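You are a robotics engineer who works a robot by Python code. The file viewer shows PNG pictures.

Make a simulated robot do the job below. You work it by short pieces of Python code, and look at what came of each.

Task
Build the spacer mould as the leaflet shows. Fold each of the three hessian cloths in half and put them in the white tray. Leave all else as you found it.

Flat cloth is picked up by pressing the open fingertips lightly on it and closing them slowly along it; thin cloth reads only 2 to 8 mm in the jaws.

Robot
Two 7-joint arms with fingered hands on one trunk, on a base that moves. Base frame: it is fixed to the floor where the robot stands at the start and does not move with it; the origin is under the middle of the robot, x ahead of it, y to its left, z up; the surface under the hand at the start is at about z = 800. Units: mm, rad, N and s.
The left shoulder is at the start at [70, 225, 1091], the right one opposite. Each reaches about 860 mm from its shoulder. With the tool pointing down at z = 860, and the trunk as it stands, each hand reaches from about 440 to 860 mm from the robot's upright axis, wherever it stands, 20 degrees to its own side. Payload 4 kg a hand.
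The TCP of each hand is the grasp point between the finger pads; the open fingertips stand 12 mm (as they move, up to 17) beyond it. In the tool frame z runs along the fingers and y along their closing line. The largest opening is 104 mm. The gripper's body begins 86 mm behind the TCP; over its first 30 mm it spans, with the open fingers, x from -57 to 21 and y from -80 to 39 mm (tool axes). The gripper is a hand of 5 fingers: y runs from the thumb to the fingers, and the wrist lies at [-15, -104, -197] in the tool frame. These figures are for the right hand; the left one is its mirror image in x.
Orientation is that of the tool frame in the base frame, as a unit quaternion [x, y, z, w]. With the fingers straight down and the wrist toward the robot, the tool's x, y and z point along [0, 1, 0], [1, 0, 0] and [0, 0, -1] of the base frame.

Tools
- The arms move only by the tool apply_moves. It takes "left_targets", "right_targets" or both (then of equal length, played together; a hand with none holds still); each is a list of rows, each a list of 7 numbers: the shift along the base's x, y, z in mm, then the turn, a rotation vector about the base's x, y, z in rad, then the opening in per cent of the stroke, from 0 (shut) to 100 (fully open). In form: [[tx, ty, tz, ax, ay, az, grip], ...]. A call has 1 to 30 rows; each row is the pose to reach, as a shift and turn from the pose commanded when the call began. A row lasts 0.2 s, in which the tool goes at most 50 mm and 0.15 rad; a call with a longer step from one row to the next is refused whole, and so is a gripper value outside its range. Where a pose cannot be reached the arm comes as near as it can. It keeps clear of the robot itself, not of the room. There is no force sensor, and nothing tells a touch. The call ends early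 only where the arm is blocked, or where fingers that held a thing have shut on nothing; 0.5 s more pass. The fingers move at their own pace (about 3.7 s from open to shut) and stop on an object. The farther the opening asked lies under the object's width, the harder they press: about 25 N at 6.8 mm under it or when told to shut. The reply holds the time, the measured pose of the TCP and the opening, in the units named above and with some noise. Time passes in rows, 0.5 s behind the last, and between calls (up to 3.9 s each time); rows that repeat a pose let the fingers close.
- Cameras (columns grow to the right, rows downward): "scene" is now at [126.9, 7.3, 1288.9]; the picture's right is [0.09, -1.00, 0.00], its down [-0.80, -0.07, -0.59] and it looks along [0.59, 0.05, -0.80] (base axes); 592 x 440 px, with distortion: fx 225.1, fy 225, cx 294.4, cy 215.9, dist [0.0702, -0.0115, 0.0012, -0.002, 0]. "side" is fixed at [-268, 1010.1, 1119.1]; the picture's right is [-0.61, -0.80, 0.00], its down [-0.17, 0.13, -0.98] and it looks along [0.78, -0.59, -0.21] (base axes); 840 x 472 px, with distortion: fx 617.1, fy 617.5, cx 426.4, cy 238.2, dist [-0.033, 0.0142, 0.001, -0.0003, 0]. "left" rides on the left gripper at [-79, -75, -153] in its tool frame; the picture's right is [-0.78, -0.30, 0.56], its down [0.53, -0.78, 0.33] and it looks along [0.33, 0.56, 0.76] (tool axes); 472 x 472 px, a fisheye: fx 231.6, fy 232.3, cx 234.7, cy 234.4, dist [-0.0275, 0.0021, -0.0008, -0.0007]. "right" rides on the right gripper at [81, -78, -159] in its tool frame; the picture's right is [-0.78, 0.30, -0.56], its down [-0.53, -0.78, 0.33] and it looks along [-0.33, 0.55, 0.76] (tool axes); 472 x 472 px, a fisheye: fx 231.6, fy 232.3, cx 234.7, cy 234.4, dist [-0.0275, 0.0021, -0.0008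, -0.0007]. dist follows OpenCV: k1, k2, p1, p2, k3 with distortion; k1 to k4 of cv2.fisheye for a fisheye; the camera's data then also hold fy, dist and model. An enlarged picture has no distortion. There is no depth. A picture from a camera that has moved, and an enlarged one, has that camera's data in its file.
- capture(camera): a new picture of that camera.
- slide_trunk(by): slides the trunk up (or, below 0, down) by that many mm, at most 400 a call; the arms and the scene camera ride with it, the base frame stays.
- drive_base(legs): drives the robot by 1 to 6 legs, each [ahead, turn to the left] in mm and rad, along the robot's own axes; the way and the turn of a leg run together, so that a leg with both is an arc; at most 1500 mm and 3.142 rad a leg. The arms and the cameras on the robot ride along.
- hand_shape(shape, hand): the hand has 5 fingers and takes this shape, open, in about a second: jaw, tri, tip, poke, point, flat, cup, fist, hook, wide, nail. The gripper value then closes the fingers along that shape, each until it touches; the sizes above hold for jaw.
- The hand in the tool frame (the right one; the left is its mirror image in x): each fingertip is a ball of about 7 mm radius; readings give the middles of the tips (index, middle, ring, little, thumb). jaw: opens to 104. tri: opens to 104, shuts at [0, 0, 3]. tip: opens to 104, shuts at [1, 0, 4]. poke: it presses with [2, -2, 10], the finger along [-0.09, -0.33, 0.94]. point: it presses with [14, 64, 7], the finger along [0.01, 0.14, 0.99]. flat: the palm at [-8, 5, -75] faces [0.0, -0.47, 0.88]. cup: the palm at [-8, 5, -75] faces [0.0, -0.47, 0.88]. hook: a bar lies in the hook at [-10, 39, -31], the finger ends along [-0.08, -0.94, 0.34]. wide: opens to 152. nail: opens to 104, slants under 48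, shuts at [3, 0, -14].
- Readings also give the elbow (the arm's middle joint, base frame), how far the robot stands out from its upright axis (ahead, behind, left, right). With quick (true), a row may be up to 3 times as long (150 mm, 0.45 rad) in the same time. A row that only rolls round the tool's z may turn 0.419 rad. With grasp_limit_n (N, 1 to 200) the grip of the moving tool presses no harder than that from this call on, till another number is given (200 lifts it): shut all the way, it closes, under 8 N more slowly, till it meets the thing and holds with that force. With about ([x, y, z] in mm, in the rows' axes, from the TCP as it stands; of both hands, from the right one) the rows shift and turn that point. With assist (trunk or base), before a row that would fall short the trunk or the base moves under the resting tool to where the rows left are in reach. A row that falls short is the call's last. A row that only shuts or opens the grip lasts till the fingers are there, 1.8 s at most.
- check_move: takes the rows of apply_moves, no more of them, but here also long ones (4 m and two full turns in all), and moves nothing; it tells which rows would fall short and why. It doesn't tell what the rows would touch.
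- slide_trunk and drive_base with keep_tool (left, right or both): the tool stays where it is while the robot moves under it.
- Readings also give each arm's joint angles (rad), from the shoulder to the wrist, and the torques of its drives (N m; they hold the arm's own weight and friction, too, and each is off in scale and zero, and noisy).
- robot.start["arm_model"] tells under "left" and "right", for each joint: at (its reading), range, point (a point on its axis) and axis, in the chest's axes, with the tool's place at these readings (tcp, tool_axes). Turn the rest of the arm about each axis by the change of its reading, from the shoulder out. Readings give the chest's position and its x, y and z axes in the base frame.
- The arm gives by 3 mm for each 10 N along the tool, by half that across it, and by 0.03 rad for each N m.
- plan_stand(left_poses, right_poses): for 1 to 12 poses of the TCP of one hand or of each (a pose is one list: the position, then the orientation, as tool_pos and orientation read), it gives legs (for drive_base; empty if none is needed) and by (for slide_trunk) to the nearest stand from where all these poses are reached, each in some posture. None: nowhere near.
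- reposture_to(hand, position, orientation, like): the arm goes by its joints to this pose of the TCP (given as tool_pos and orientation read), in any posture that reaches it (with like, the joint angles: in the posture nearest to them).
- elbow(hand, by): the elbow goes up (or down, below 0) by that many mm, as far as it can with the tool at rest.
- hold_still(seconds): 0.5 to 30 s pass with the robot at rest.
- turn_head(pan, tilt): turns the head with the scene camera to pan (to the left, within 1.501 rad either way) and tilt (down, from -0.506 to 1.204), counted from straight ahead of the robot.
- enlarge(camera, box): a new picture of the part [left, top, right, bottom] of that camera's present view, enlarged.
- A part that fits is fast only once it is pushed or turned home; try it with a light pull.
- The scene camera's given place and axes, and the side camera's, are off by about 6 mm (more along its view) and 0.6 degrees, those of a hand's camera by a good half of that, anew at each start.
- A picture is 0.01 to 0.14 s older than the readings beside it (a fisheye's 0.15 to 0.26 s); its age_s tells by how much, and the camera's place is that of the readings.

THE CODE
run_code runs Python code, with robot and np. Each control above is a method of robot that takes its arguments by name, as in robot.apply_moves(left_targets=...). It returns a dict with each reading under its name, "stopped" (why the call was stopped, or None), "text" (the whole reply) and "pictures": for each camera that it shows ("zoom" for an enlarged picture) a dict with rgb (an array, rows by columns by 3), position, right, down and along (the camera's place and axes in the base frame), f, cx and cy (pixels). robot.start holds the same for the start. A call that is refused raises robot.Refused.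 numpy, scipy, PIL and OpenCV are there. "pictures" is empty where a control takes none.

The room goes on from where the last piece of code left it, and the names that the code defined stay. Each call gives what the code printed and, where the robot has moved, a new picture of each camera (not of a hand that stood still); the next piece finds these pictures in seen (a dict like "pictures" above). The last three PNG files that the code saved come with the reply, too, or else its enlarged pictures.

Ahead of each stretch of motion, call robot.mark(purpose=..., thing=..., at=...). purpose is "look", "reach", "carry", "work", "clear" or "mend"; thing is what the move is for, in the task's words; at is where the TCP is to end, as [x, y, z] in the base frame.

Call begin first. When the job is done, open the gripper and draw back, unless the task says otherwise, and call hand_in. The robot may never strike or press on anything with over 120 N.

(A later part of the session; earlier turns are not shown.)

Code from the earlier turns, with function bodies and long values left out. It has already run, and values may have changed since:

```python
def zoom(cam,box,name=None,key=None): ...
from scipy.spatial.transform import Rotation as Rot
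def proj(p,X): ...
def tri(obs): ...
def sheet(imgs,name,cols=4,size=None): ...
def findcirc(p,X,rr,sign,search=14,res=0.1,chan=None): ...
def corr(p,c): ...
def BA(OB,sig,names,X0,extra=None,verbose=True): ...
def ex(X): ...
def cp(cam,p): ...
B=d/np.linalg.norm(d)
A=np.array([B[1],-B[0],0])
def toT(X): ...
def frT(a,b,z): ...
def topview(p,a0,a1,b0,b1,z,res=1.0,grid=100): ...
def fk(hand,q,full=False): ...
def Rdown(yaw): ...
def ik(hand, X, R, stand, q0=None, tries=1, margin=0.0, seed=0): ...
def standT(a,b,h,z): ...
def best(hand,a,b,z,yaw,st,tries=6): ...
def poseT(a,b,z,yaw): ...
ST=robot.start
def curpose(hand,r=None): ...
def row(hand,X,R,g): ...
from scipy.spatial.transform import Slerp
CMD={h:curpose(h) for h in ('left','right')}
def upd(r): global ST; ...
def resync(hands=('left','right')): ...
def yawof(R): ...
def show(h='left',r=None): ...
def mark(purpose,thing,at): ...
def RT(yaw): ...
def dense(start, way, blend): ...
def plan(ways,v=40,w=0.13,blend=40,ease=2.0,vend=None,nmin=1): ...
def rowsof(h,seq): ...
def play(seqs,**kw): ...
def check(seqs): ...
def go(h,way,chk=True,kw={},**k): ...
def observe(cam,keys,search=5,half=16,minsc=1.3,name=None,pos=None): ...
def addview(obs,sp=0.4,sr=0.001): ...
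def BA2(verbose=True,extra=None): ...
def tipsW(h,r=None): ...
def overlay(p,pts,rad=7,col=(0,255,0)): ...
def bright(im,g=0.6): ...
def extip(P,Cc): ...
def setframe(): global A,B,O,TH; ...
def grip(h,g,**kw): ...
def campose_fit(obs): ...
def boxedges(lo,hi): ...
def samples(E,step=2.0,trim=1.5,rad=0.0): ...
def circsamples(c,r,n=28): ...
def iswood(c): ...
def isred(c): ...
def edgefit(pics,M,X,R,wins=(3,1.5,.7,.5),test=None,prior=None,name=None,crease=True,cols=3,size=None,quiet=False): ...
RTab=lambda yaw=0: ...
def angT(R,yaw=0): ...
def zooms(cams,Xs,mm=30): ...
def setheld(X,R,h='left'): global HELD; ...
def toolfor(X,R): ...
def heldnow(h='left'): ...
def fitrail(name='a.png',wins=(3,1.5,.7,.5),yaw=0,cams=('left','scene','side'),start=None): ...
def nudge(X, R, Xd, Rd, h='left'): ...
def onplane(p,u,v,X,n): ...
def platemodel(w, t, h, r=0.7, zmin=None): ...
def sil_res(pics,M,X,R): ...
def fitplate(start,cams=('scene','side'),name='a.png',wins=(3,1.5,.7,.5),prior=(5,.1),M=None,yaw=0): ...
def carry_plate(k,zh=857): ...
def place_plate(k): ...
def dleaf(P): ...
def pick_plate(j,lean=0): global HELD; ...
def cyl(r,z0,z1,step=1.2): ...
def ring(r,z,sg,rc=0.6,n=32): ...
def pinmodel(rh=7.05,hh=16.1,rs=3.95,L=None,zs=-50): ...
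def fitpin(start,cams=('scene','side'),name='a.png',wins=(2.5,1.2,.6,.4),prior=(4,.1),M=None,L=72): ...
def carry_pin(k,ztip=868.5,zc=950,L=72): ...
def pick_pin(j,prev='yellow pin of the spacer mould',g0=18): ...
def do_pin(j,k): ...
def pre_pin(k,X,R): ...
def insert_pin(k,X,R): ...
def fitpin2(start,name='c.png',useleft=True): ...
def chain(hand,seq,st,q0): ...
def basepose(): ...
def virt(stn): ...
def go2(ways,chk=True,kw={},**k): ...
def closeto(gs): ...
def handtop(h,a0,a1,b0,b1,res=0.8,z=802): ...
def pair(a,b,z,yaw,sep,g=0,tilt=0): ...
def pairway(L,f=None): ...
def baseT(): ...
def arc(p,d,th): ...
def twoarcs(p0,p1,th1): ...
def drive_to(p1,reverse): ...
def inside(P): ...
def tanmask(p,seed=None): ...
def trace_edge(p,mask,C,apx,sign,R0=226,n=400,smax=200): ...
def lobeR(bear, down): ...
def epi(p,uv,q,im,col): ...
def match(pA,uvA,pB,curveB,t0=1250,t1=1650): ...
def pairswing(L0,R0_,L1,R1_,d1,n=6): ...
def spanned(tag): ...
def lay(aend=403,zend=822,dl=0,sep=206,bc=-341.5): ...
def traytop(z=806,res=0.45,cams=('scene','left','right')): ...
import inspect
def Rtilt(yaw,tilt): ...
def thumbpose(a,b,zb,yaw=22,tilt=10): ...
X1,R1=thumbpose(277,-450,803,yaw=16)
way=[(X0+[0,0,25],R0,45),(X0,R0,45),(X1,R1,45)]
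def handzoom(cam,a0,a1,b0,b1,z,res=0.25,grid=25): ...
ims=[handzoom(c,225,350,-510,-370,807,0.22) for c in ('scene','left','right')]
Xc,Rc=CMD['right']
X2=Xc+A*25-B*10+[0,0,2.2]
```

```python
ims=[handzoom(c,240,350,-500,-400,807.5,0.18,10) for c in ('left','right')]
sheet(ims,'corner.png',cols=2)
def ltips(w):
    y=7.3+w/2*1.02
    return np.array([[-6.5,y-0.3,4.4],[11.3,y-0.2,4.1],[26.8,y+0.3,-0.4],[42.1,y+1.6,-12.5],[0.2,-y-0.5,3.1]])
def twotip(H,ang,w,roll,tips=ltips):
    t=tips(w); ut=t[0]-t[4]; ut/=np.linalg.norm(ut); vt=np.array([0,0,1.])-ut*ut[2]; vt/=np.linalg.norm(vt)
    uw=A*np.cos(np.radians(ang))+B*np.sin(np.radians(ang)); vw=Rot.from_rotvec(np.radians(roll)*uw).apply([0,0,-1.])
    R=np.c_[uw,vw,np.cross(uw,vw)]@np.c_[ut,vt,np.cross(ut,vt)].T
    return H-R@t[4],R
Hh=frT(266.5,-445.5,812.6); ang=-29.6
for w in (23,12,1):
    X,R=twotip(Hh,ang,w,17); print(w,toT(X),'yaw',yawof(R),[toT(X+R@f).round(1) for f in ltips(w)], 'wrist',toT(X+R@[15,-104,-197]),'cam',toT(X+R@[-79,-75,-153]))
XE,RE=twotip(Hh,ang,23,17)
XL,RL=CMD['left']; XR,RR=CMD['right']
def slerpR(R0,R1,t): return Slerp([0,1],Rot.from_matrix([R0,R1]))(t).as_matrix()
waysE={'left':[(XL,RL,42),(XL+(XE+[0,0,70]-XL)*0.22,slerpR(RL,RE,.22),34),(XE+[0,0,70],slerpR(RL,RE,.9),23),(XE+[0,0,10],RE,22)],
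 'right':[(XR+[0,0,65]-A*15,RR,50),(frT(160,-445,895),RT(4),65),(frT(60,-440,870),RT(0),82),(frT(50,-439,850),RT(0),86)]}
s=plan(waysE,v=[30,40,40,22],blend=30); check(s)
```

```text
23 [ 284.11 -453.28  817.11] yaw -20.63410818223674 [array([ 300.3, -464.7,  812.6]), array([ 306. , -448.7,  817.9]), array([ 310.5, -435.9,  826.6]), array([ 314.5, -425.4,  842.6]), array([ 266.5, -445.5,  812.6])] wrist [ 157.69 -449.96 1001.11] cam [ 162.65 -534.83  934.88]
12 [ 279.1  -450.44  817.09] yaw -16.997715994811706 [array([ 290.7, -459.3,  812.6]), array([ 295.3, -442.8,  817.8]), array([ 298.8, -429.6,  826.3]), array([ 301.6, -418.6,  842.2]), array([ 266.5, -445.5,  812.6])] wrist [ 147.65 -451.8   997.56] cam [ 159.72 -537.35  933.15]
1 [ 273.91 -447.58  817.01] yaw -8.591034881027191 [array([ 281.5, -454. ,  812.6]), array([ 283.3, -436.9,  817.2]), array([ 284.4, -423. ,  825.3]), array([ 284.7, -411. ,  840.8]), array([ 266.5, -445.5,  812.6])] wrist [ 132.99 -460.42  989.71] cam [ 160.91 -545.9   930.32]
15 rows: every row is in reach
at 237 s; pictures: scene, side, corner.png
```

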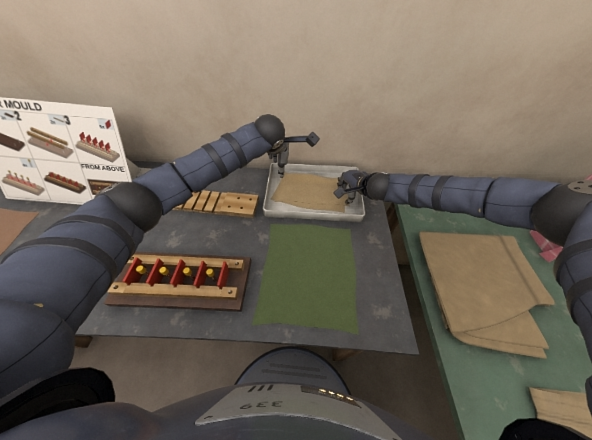

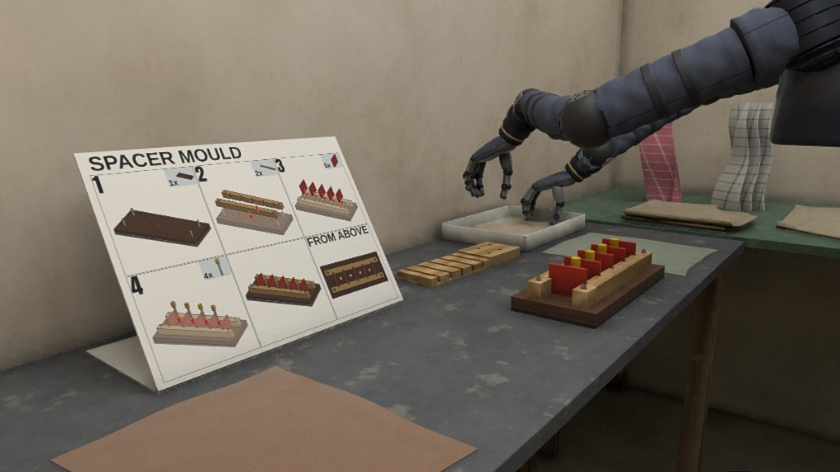

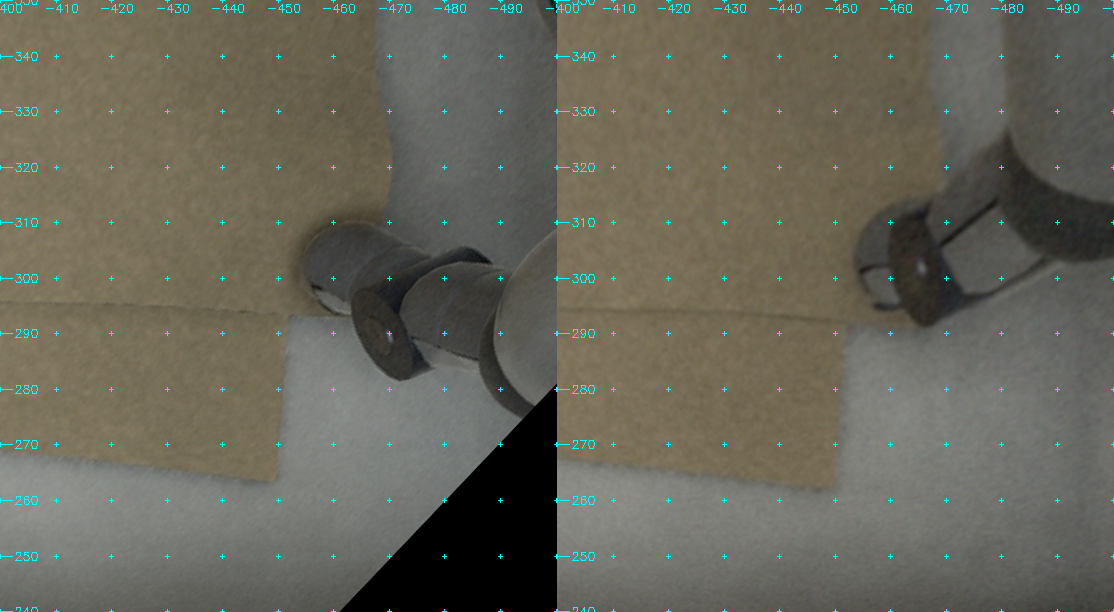

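```python
def rtips(w):
    y=7.0+w/2*1.01
    return np.array([[6.0,y,4.4],[-11,y-0.4,3.6],[-28,y+0.4,0.2],[-43,y+1.8,-11.7],[0.3,-y-1.3,3.3]])
for roll in (-20,-25,-30):
    W=[]
    for w in (23,12,1):
        X,R=twotip(Hh,ang,w,roll,rtips); W.append((X,R,45))
        print(roll,w,toT(X),'yaw %.1f'%yawof(R),[toT(X+R@f).round(1) for f in rtips(w)][:4], 'wrist',toT(X+R@[-15,-104,-197]),'cam',toT(X+R@[81,-78,-159]))
    s=plan({'right':[(XR+[0,0,30],RR,45),(W[0][0]+[0,0,25],W[0][1],45)]+W},v=30,blend=2); check(s)
am=robot.start['arm_model']['right']; print(am.keys() if hasattr(am,'keys') else am)
print([j['range'] for j in am['joints']] if 'joints' in am else am)
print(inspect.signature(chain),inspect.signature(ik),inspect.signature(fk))
```

```text
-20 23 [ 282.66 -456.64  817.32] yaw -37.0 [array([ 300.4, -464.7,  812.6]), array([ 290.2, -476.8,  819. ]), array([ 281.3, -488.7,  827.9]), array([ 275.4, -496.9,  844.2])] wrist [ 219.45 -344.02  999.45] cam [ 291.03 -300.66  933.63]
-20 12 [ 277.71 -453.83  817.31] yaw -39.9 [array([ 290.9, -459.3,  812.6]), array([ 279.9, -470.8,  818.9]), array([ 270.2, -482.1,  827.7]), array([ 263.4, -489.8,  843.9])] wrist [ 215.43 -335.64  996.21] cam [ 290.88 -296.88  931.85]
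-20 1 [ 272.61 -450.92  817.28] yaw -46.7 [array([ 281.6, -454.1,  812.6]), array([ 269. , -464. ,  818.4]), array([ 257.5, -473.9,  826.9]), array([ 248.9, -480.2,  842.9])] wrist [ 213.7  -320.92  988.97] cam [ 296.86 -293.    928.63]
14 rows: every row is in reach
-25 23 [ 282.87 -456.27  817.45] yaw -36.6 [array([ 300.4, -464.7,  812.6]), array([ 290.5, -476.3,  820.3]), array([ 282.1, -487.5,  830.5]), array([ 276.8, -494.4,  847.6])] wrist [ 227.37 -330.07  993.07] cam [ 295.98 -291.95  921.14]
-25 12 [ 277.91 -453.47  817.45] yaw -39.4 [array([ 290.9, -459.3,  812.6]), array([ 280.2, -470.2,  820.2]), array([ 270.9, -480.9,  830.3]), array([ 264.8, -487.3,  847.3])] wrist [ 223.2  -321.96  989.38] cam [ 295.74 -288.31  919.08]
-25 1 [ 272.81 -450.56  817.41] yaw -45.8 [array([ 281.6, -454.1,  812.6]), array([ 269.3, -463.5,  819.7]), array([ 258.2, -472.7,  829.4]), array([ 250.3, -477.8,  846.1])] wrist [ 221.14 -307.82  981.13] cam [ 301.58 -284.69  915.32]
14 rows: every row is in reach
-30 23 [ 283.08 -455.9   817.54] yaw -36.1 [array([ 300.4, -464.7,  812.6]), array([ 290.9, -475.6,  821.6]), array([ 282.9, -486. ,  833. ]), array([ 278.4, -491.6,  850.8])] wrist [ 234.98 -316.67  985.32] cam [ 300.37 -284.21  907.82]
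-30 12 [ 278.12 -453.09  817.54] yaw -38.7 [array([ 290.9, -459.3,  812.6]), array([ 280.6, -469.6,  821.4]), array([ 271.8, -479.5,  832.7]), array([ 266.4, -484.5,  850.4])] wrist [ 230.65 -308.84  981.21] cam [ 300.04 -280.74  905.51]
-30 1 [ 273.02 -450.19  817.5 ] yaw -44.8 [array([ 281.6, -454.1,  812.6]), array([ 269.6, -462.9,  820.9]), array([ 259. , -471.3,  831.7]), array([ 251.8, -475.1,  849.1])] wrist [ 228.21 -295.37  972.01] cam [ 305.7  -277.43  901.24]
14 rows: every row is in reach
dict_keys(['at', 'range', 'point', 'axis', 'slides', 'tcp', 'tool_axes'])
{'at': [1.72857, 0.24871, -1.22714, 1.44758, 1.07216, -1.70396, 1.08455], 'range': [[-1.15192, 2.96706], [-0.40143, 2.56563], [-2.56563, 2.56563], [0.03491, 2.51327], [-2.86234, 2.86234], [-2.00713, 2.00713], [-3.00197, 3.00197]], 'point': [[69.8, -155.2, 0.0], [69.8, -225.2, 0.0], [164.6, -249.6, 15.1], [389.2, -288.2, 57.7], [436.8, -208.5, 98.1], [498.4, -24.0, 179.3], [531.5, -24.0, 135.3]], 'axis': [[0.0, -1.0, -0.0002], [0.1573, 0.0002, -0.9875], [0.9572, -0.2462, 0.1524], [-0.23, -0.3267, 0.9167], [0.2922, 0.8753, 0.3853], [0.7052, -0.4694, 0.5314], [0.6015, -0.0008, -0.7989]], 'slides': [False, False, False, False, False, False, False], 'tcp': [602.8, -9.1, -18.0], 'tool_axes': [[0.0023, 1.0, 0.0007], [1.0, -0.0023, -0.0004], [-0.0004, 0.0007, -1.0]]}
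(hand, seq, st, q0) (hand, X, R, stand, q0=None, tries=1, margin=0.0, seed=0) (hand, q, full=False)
at 237 s; pictures: scene, side
```

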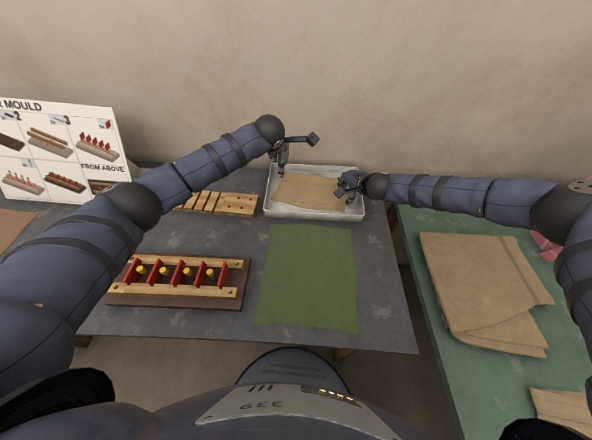

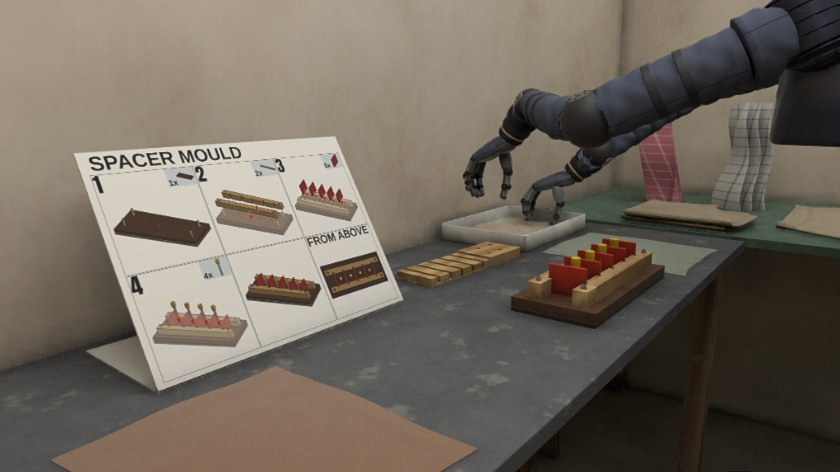

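```python
Hh=frT(267.3,-445.5,812.6); ang=-29.5
XE,RE=twotip(Hh,ang,23,-26,rtips)
waysE={'right':[(XR+[0,0,22],RR,42),((XR+XE)/2+[0,0,42],slerpR(RR,RE,.45),30),(XE+[0,0,28],slerpR(RR,RE,.93),22),(XE+[0,0,9],RE,22)],
 'left':[(frT(300,-235,918),RL,50),(frT(160,-233,900),RT(0),68),(frT(65,-235,875),RT(0),82),(frT(52,-235,850),RT(0),86)]}
s=plan(waysE,v=[35,42,40,22],blend=12); ok=check(s)
if ok:
    mark('mend','tan hessian cloth: bring its corners together',XE)
    r=play(s); show('left'); show('right')
    print(ST['right_fingertips'],[toT(p).round(1) for p in tipsW('right')])
    ims=[handzoom(c,240,350,-510,-400,807.5,0.18,10) for c in ('scene','right')]
    sheet(ims,'corner.png',cols=2)
```

```text
13 rows: every row is in reach
left t 240.3 stop None T [  51.72 -235.18  850.4 ] yaw 0.04 err [-0.28 -0.18  0.4 ] [-0.02  0.16  0.04] w 89.4 q [ 0.67  0.62 -1.36  2.26  0.14 -1.67  1.43] elb [261.0, 236.0, 1012.0] chest [123.3, -213.4, 1229.3]
right t 240.3 stop None T [ 283.   -455.94  826.8 ] yaw -36.55 err [-0.73  0.23  0.33] [ 0.2  -0.14 -0.15] w 23.5 q [ 1.32  0.03 -1.96  0.93  0.86 -1.57  1.6 ] elb [553.0, -326.0, 1140.0] chest [123.3, -213.4, 1229.3]
[[5.3, 18.8, 5.1], [-10.8, 17.5, 3.5], [-27.3, 19.7, 0.3], [-42.9, 21.4, -12.0], [-0.6, -20.4, 2.9]] [array([ 300.1, -465.4,  821.6]), array([ 290.2, -475.3,  829.8]), array([ 283.2, -486.9,  839.9]), array([ 278. , -494.1,  857.8]), array([ 265.8, -445.4,  822.6])]
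at 240 s; pictures: scene, right, left, side, corner.png
```

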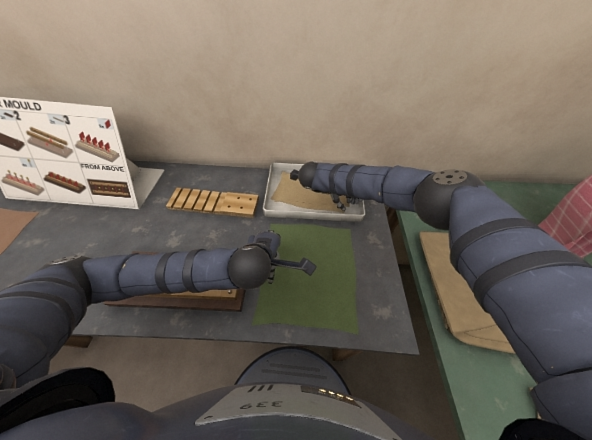

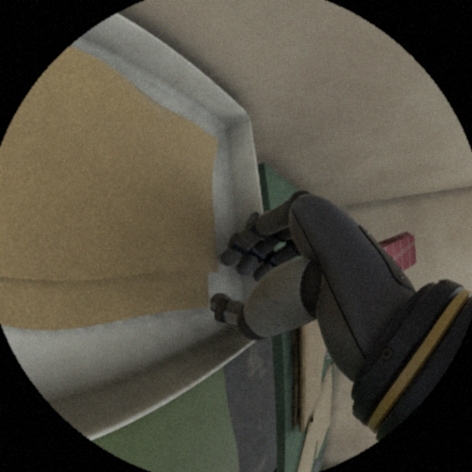

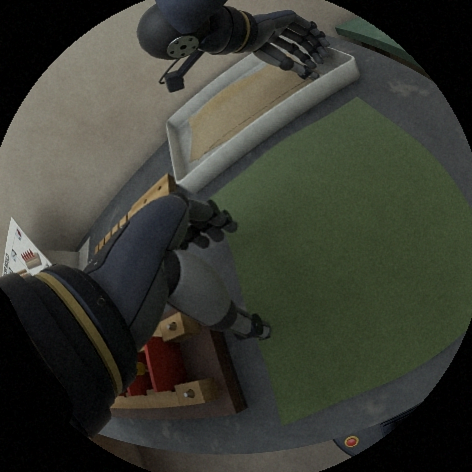

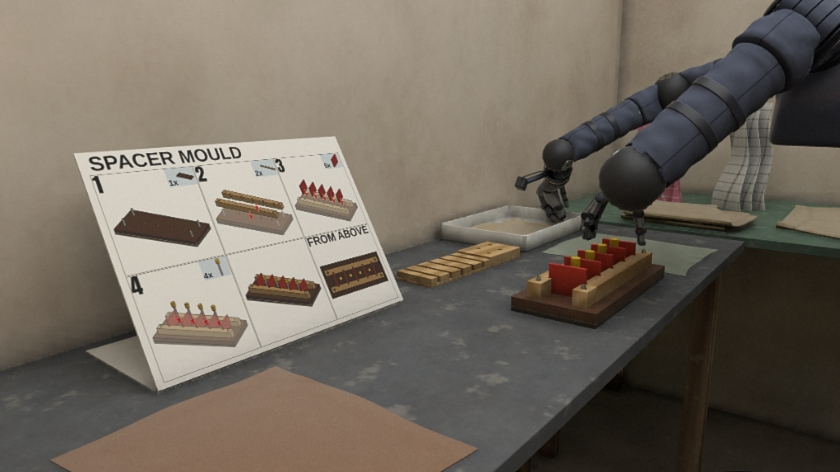

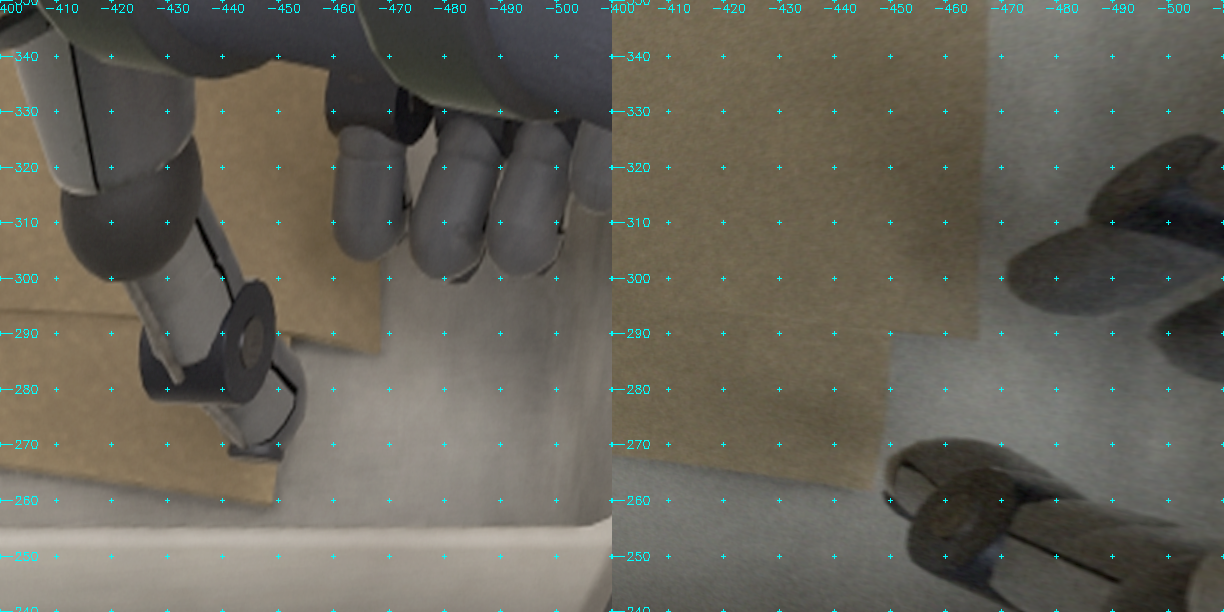

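```python
Hh=frT(266.8,-444.0,812.8); ang=-30.5
uw=A*np.cos(np.radians(ang))+B*np.sin(np.radians(ang))
X0,R0=twotip(Hh,ang,23,-26,rtips)
seq=[(X0+[0,0,3],R0,22),(X0,R0,22),(X0,R0,22)]
for k,g in enumerate([18.3,14.6,11,7.3,3.6,0]):
    X,R=twotip(Hh-uw*0.25*(k+1),ang,g*1.04+0.5,-26,rtips); seq.append((X,R,g))
mark('mend','tan hessian cloth: bring its corners together',seq[-1][0])
r=play({'right':seq},grasp_limit_n=14); show('right')
print(ST['right_fingertips'],[toT(p).round(1) for p in tipsW('right')])
ims=[handzoom(c,240,350,-510,-400,807.5,0.18,10) for c in ('scene','right')]
sheet(ims,'corner.png',cols=2)
sheet(traytop(z=807,res=0.5),'tray_now.png',cols=2)
```

```text
right t 242.6 stop None T [ 271.35 -447.2   819.2 ] yaw -47.17 err [-0.19  0.98  1.58] [ 0.17 -0.19 -0.13] w 0.0 q [ 1.26 -0.06 -1.95  0.81  0.83 -1.68  1.77] elb [539.0, -299.0, 1122.0] chest [123.0, -213.3, 1229.3]
[[7.1, 4.0, 3.8], [-11.6, 2.9, 6.0], [-27.8, 0.9, 1.2], [-43.5, 1.9, -13.5], [-0.9, -5.6, 3.9]] [array([ 278.6, -447.6,  813.8]), array([ 263.9, -458.3,  818.9]), array([ 251.5, -464. ,  829.1]), array([ 243.1, -467.6,  848.6]), array([ 266.3, -445.3,  814.9])]
at 243 s; pictures: scene, right, side, corner.png, tray_now.png
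```

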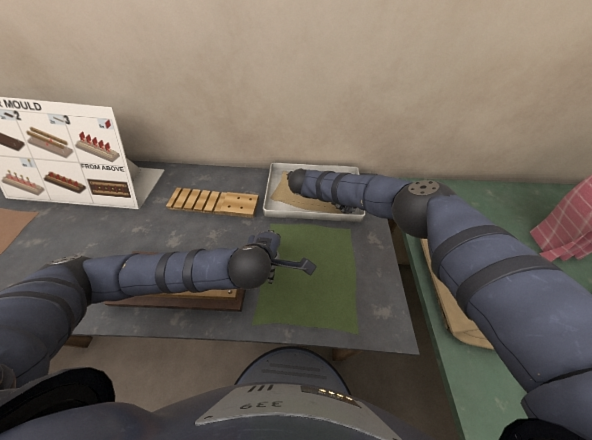

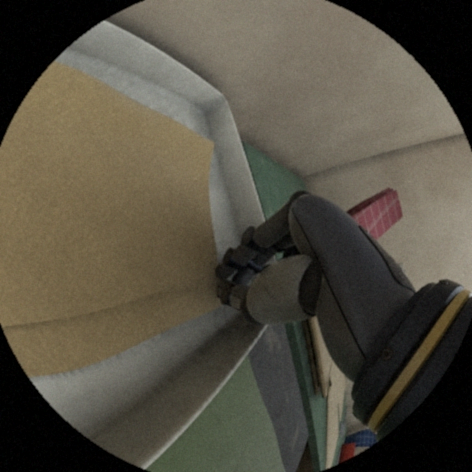

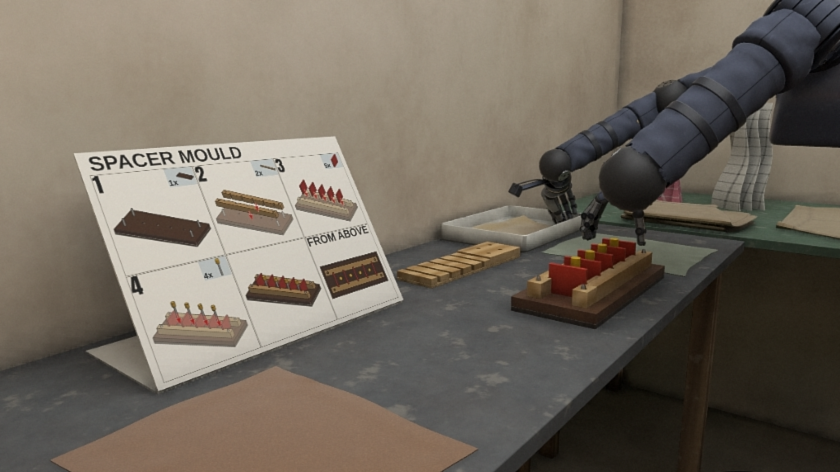

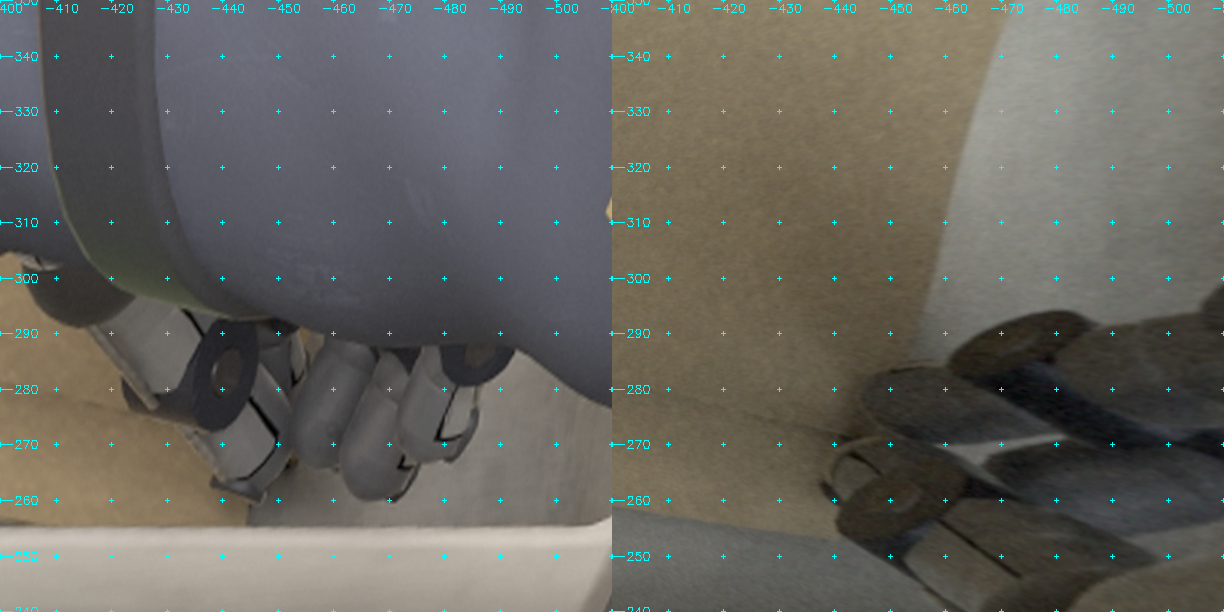

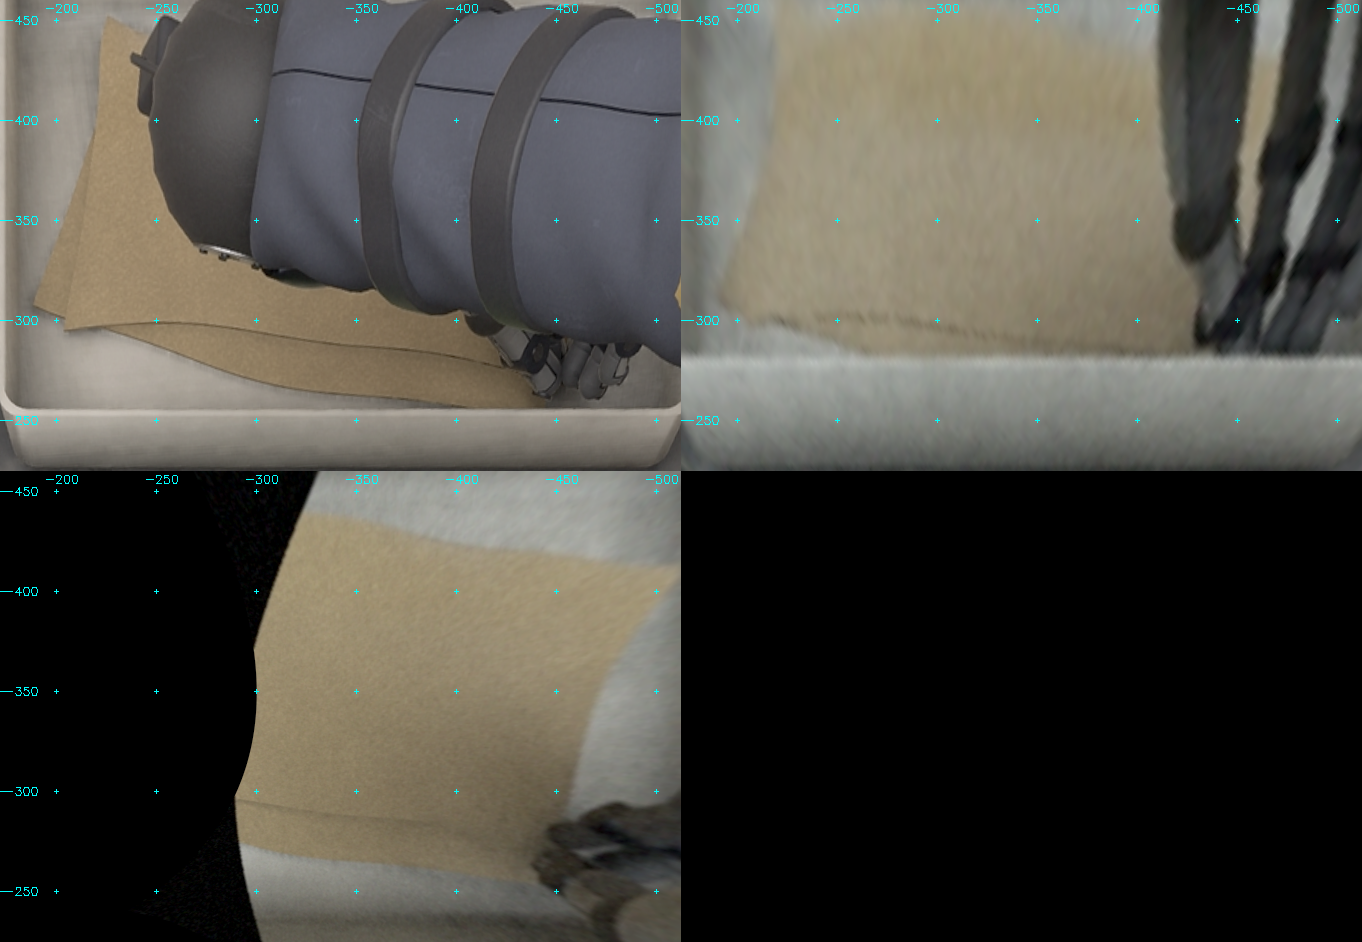

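```python
Xc,Rc=CMD['right']
mark('clear','tan hessian cloth',Xc+[0,0,50])
seq=[(Xc+[0,0,3.5],Rc,0),(Xc+[0,0,6],Rc,5),(Xc+[0,0,12],Rc,10),(Xc+[0,0,28],slerpR(Rc,RT(0),.06),15),(Xc+[0,0,50]-A*4,slerpR(Rc,RT(0),.18),20),(Xc+[0,0,62]-A*10,slerpR(Rc,RT(0),.28),25)]
r=play({'right':seq}); show('right')
sheet(traytop(z=807,res=0.5,cams=('scene','right')),'tray_now.png',cols=2)
z=zoom('side',[440,180,600,260],'side_tray.png')
```

```text
right t 244.5 stop None T [ 261.53 -447.72  879.8 ] yaw -34.25 err [-0.01  0.46  0.18] [-0.04 -0.01  0.01] w 26.2 q [ 1.36  0.22 -1.8   1.33  0.73 -1.7   1.71] elb [569.0, -386.0, 1157.0] chest [123.6, -213.0, 1229.9]
at 244 s; pictures: scene, right, side, tray_now.png, side_tray.png
```

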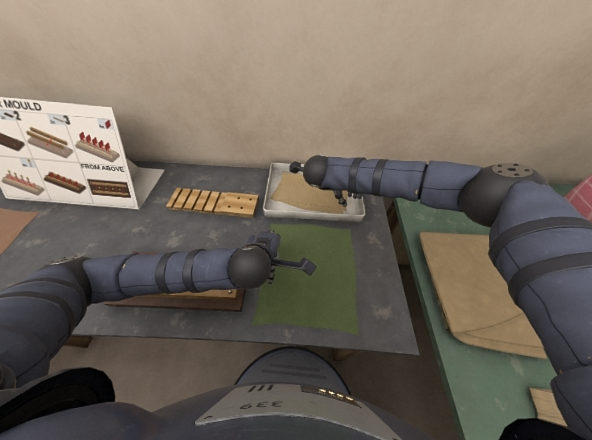

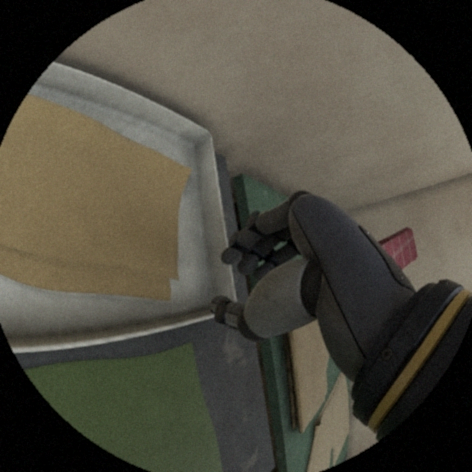

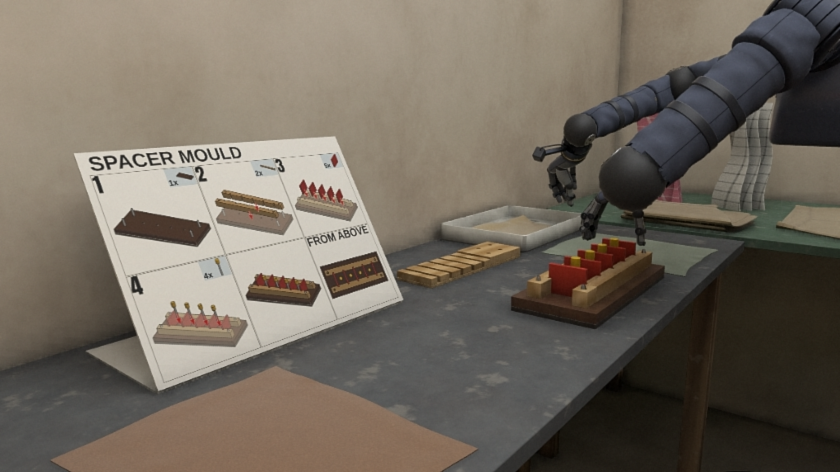

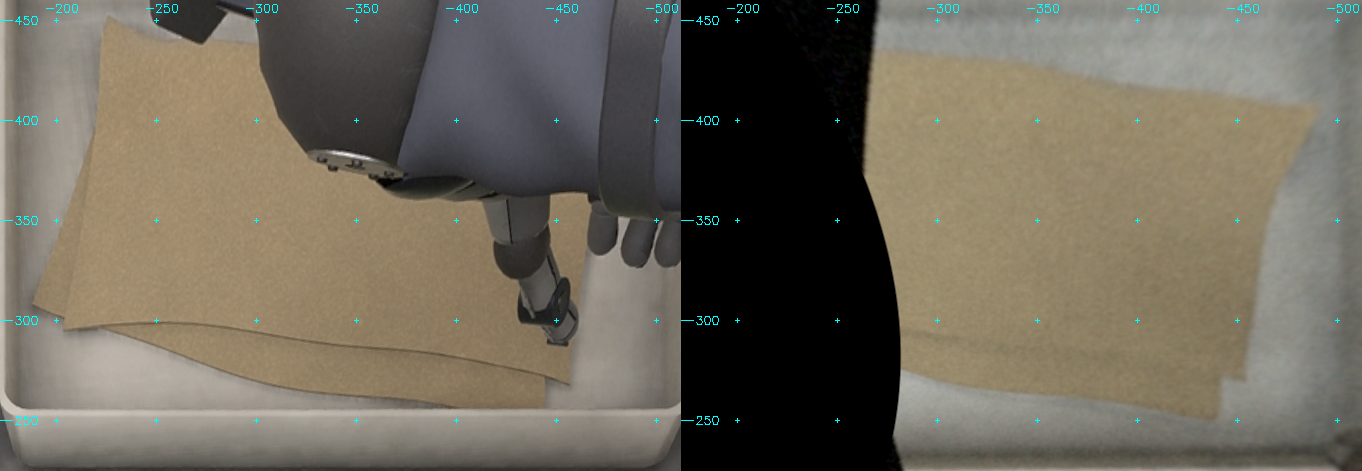

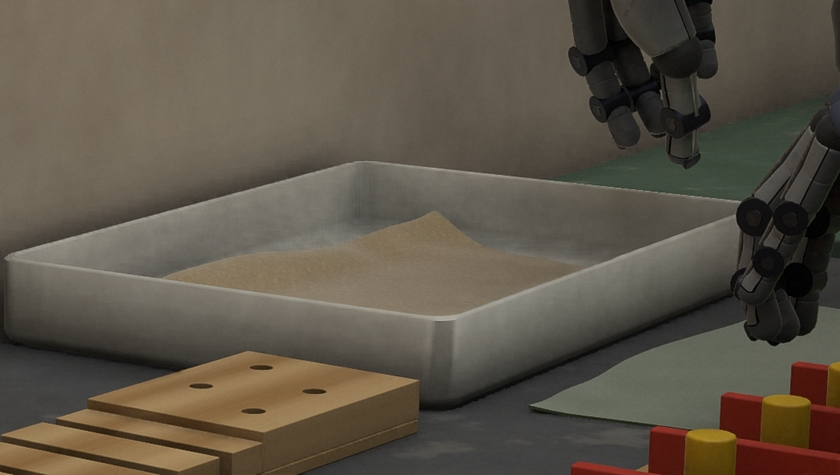

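```python
Xc,Rc=CMD['right']
RG=Rtilt(0,0.8)
XLg,XRg=frT(52.7,-235,0),frT(50.3,-439,0)
z_=lambda X,z: np.array([X[0],X[1],z])
XL,RL=CMD['left']
ways={'right':[(frT(190,-445,892),slerpR(Rc,RG,.5),48),(frT(70,-440,870),RG,70),(z_(XRg,824),RG,72)],
      'left':[(XL,RL,82),(z_(XLg,845),RG,74),(z_(XLg,824),RG,72)]}
s=plan(ways,v=[36,40,20],blend=25); ok=check(s)
if ok:
    mark('reach','green hessian cloth',z_(XRg,811))
    r=play(s); show('left'); show('right')
    for h in ('left','right'): print(ST[h+'_fingertips'],[toT(p).round(1) for p in tipsW(h)])
    sheet([bright(handtop(h,-130,230,-490,-170,res=0.55,z=801.5),.75) for h in ('left','right')],'green_now.png',cols=2)
```

```text
10 rows: every row is in reach
left t 246.7 stop None T [  52.68 -234.72  824.1 ] yaw -0.03 err [-0.02  0.28  0.1 ] [-0.02 -0.1  -0.03] w 76.7 q [ 0.64  0.63 -1.41  2.2   0.07 -1.59  1.46] elb [254.0, 236.0, 1008.0] chest [123.4, -213.4, 1230.5]
right t 246.7 stop None T [  50.03 -439.5   824.  ] yaw -0.12 err [-0.27 -0.5   0.  ] [-0.2   0.04 -0.13] w 74.5 q [ 1.19  0.72 -2.    2.25  0.22 -1.39  1.84] elb [529.0, -552.0, 1127.0] chest [123.4, -213.4, 1230.5]
[[-5.4, 44.7, 3.8], [10.7, 43.9, 4.3], [26.8, 45.8, 0.0], [42.7, 47.0, -13.6], [-0.1, -44.5, 2.3]] [array([  97.4, -240.2,  821. ]), array([  96.7, -224.1,  820.5]), array([  98.5, -207.9,  824.8]), array([  99.5, -192. ,  838.4]), array([   8.2, -234.8,  821.1])]
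[[5.9, 44.0, 5.4], [-11.2, 43.6, 4.1], [-27.7, 44.5, 0.0], [-42.7, 44.6, -13.2], [-0.1, -45.7, 2.9]] [array([  94.1, -433.7,  819.1]), array([  93.7, -450.8,  820.5]), array([  94.5, -467.3,  824.6]), array([  94.4, -482.3,  837.9]), array([   4.4, -439.5,  820.5])]
at 247 s; pictures: scene, right, left, side, green_now.png
```

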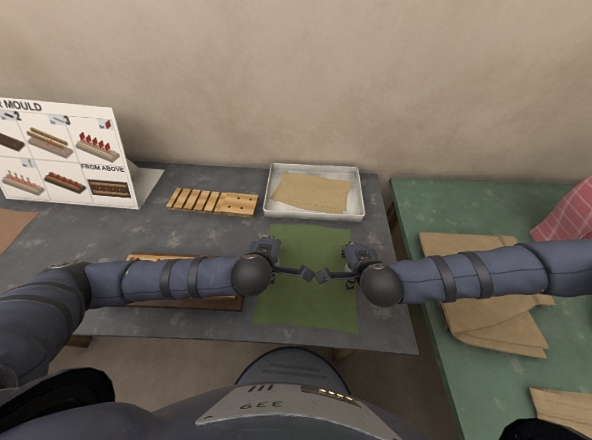

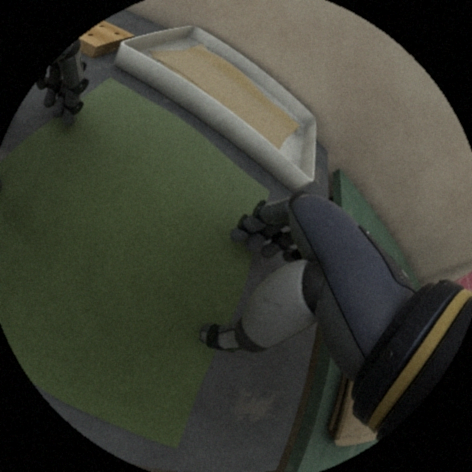

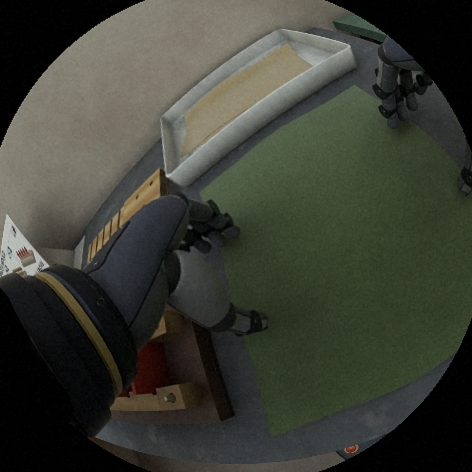

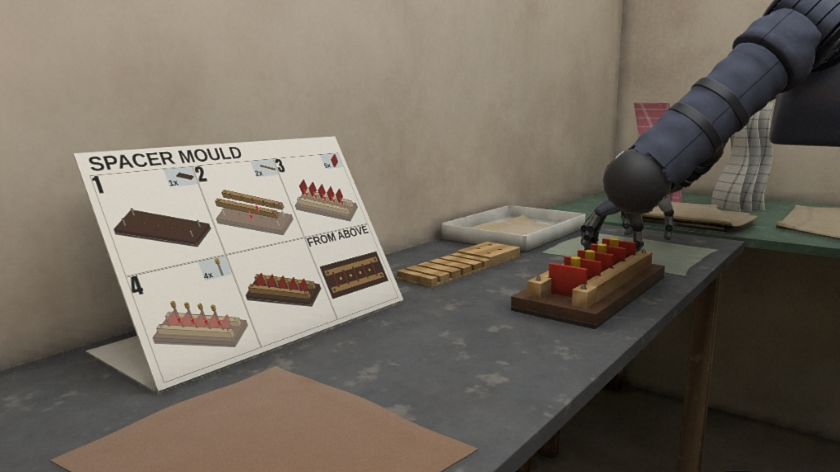

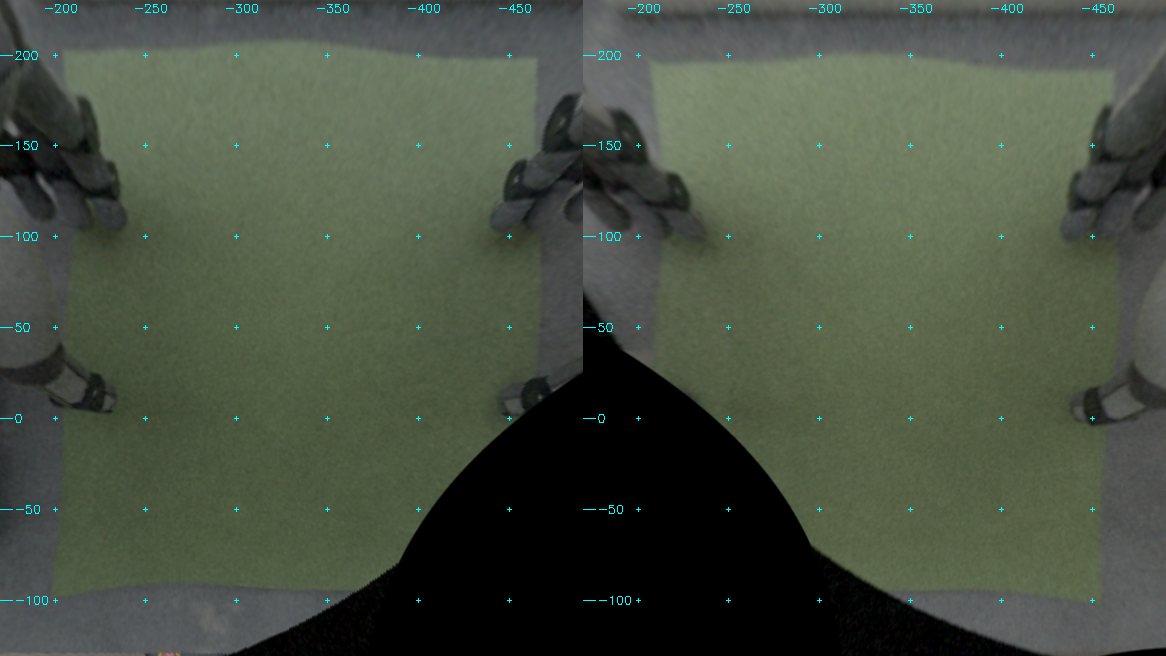

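```python
def pinch2(PL,PR,R,g,z0=810.7,first=(817,812.5)):
    P={'left':PL,'right':PR}
    seq={h:[(z_(P[h],z),R,g) for z in first]+[(z_(P[h],z0),R,g),(z_(P[h],z0),R,g),(z_(P[h],z0),R,0)]+[(z_(P[h],z0+d),R,0) for d in (0.3,0.6,1.0,2.0,3.0)] for h in P}
    r=play(seq,grasp_limit_n=14)
    for h in P: show(h); print(ST[h+'_fingertips'])
    return r
XRg=frT(50.5,-438.6,0)
mark('work','green hessian cloth: pinch its midline',z_(XRg,813))
r=pinch2(XLg,XRg,RG,72)
def clothtop(a0,a1,b0,b1,z=801.5,res=0.55):
    ps=cp('scene',robot.capture(camera='scene')['pictures']['scene'])
    uv=proj(ps,np.array([frT(a,b,z) for a in (a0,a1) for b in (b0,b1)]))
    box=[max(0,int(uv[:,0].min())),max(0,int(uv[:,1].min())),min(592,int(uv[:,0].max())),min(440,int(uv[:,1].max()))]
    return bright(topview(cp('scene',zoom('scene',box)),a0,a1,b0,b1,z,res,50),.75)
sheet([clothtop(-130,230,-490,-170),bright(handtop('left',-130,230,-490,-170,res=0.55,z=801.5),.75)],'green_now.png',cols=2)
```

```text
left t 252.6 stop None T [  53.85 -234.64  814.9 ] yaw 0.04 err [1.15 0.36 1.2 ] [ 0.08 -0.17  0.04] w 5.9 q [ 0.62  0.62 -1.42  2.18  0.05 -1.57  1.46] elb [251.0, 235.0, 1006.0] chest [123.4, -213.3, 1230.4]
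[[-9.0, 6.9, 4.7], [10.3, 13.9, 2.8], [27.3, 5.0, 1.0], [40.9, 6.9, -11.7], [-0.8, -6.1, 1.1]]
right t 252.6 stop None T [  49.93 -438.74  814.  ] yaw -0.12 err [-0.57 -0.14  0.3 ] [-0.2   0.04 -0.13] w 2.2 q [ 1.17  0.72 -2.01  2.22  0.2  -1.38  1.85] elb [527.0, -551.0, 1120.0] chest [123.4, -213.3, 1230.4]
[[5.1, -3.3, 1.7], [-10.7, -3.3, 3.4], [-26.3, -0.6, -0.8], [-42.3, 37.7, -11.8], [-0.2, -18.4, 2.0]]
at 253 s; pictures: scene, right, left, side, green_now.png
```

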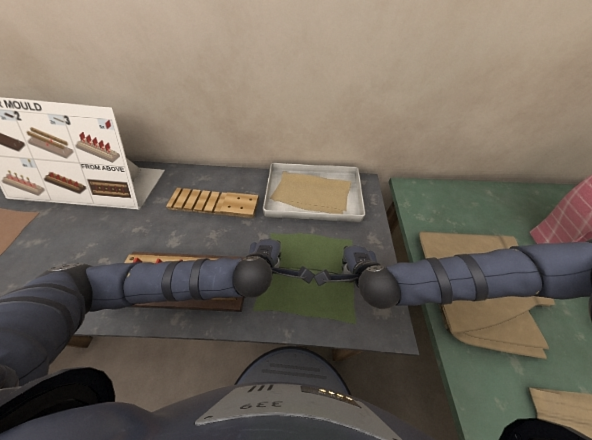

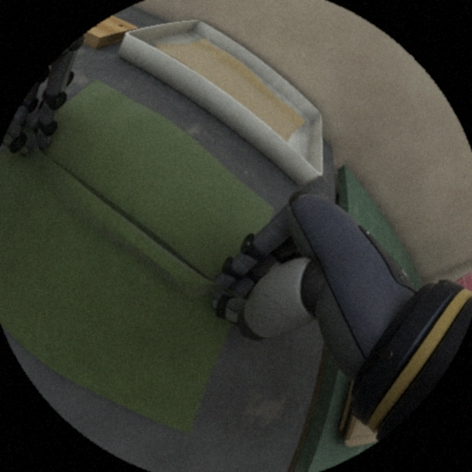

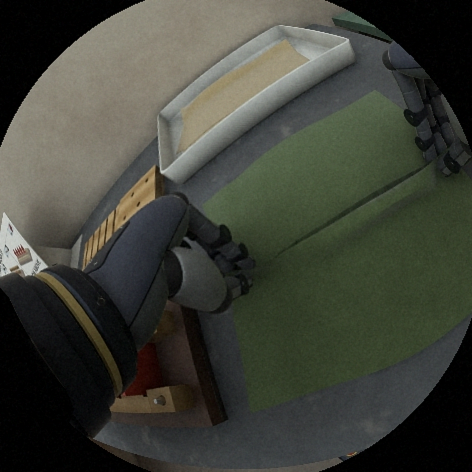

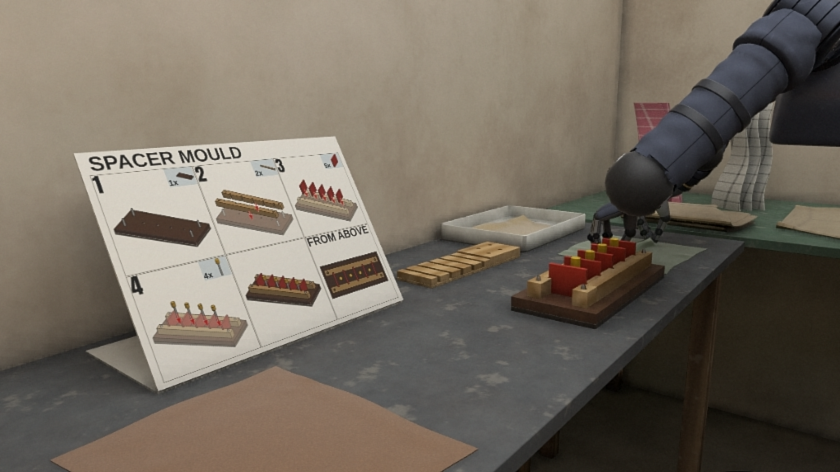

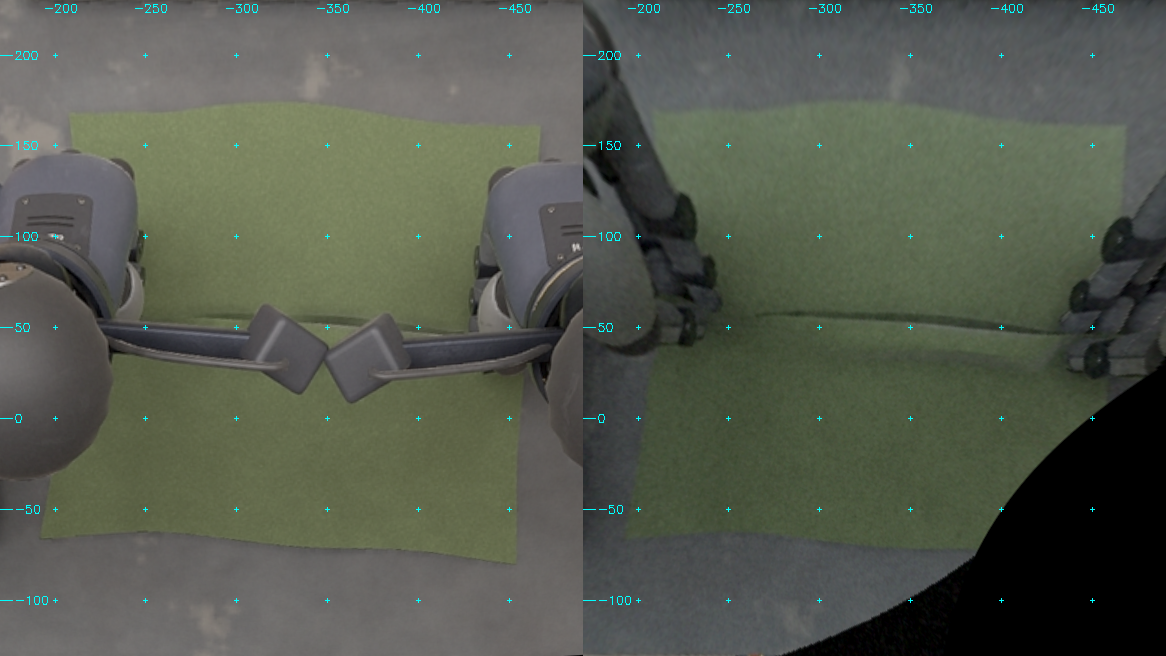

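```python
zs=[zoom('left',[190,200,330,340]),zoom('left',[360,100,472,212]),zoom('right',[150,215,290,355]),zoom('right',[0,80,130,210])]
sheet([bright(np.asarray(z['rgb']),.65) for z in zs],'pinch.png',cols=2,size=600)
z=zoom('side',[560,180,720,280],'side_tray.png')
print({k:v for k,v in ST.items() if 'width' in k or 'fingertips' in k})
```

```text
{'left_gripper_width': 5.9, 'left_fingertips': [[-9.0, 6.9, 4.7], [10.3, 13.9, 2.8], [27.3, 5.0, 1.0], [40.9, 6.9, -11.7], [-0.8, -6.1, 1.1]], 'right_gripper_width': 2.2, 'right_fingertips': [[5.1, -3.3, 1.7], [-10.7, -3.3, 3.4], [-26.3, -0.6, -0.8], [-42.3, 37.7, -11.8], [-0.2, -18.4, 2.0]]}
at 253 s; pictures: pinch.png, side_tray.png
```

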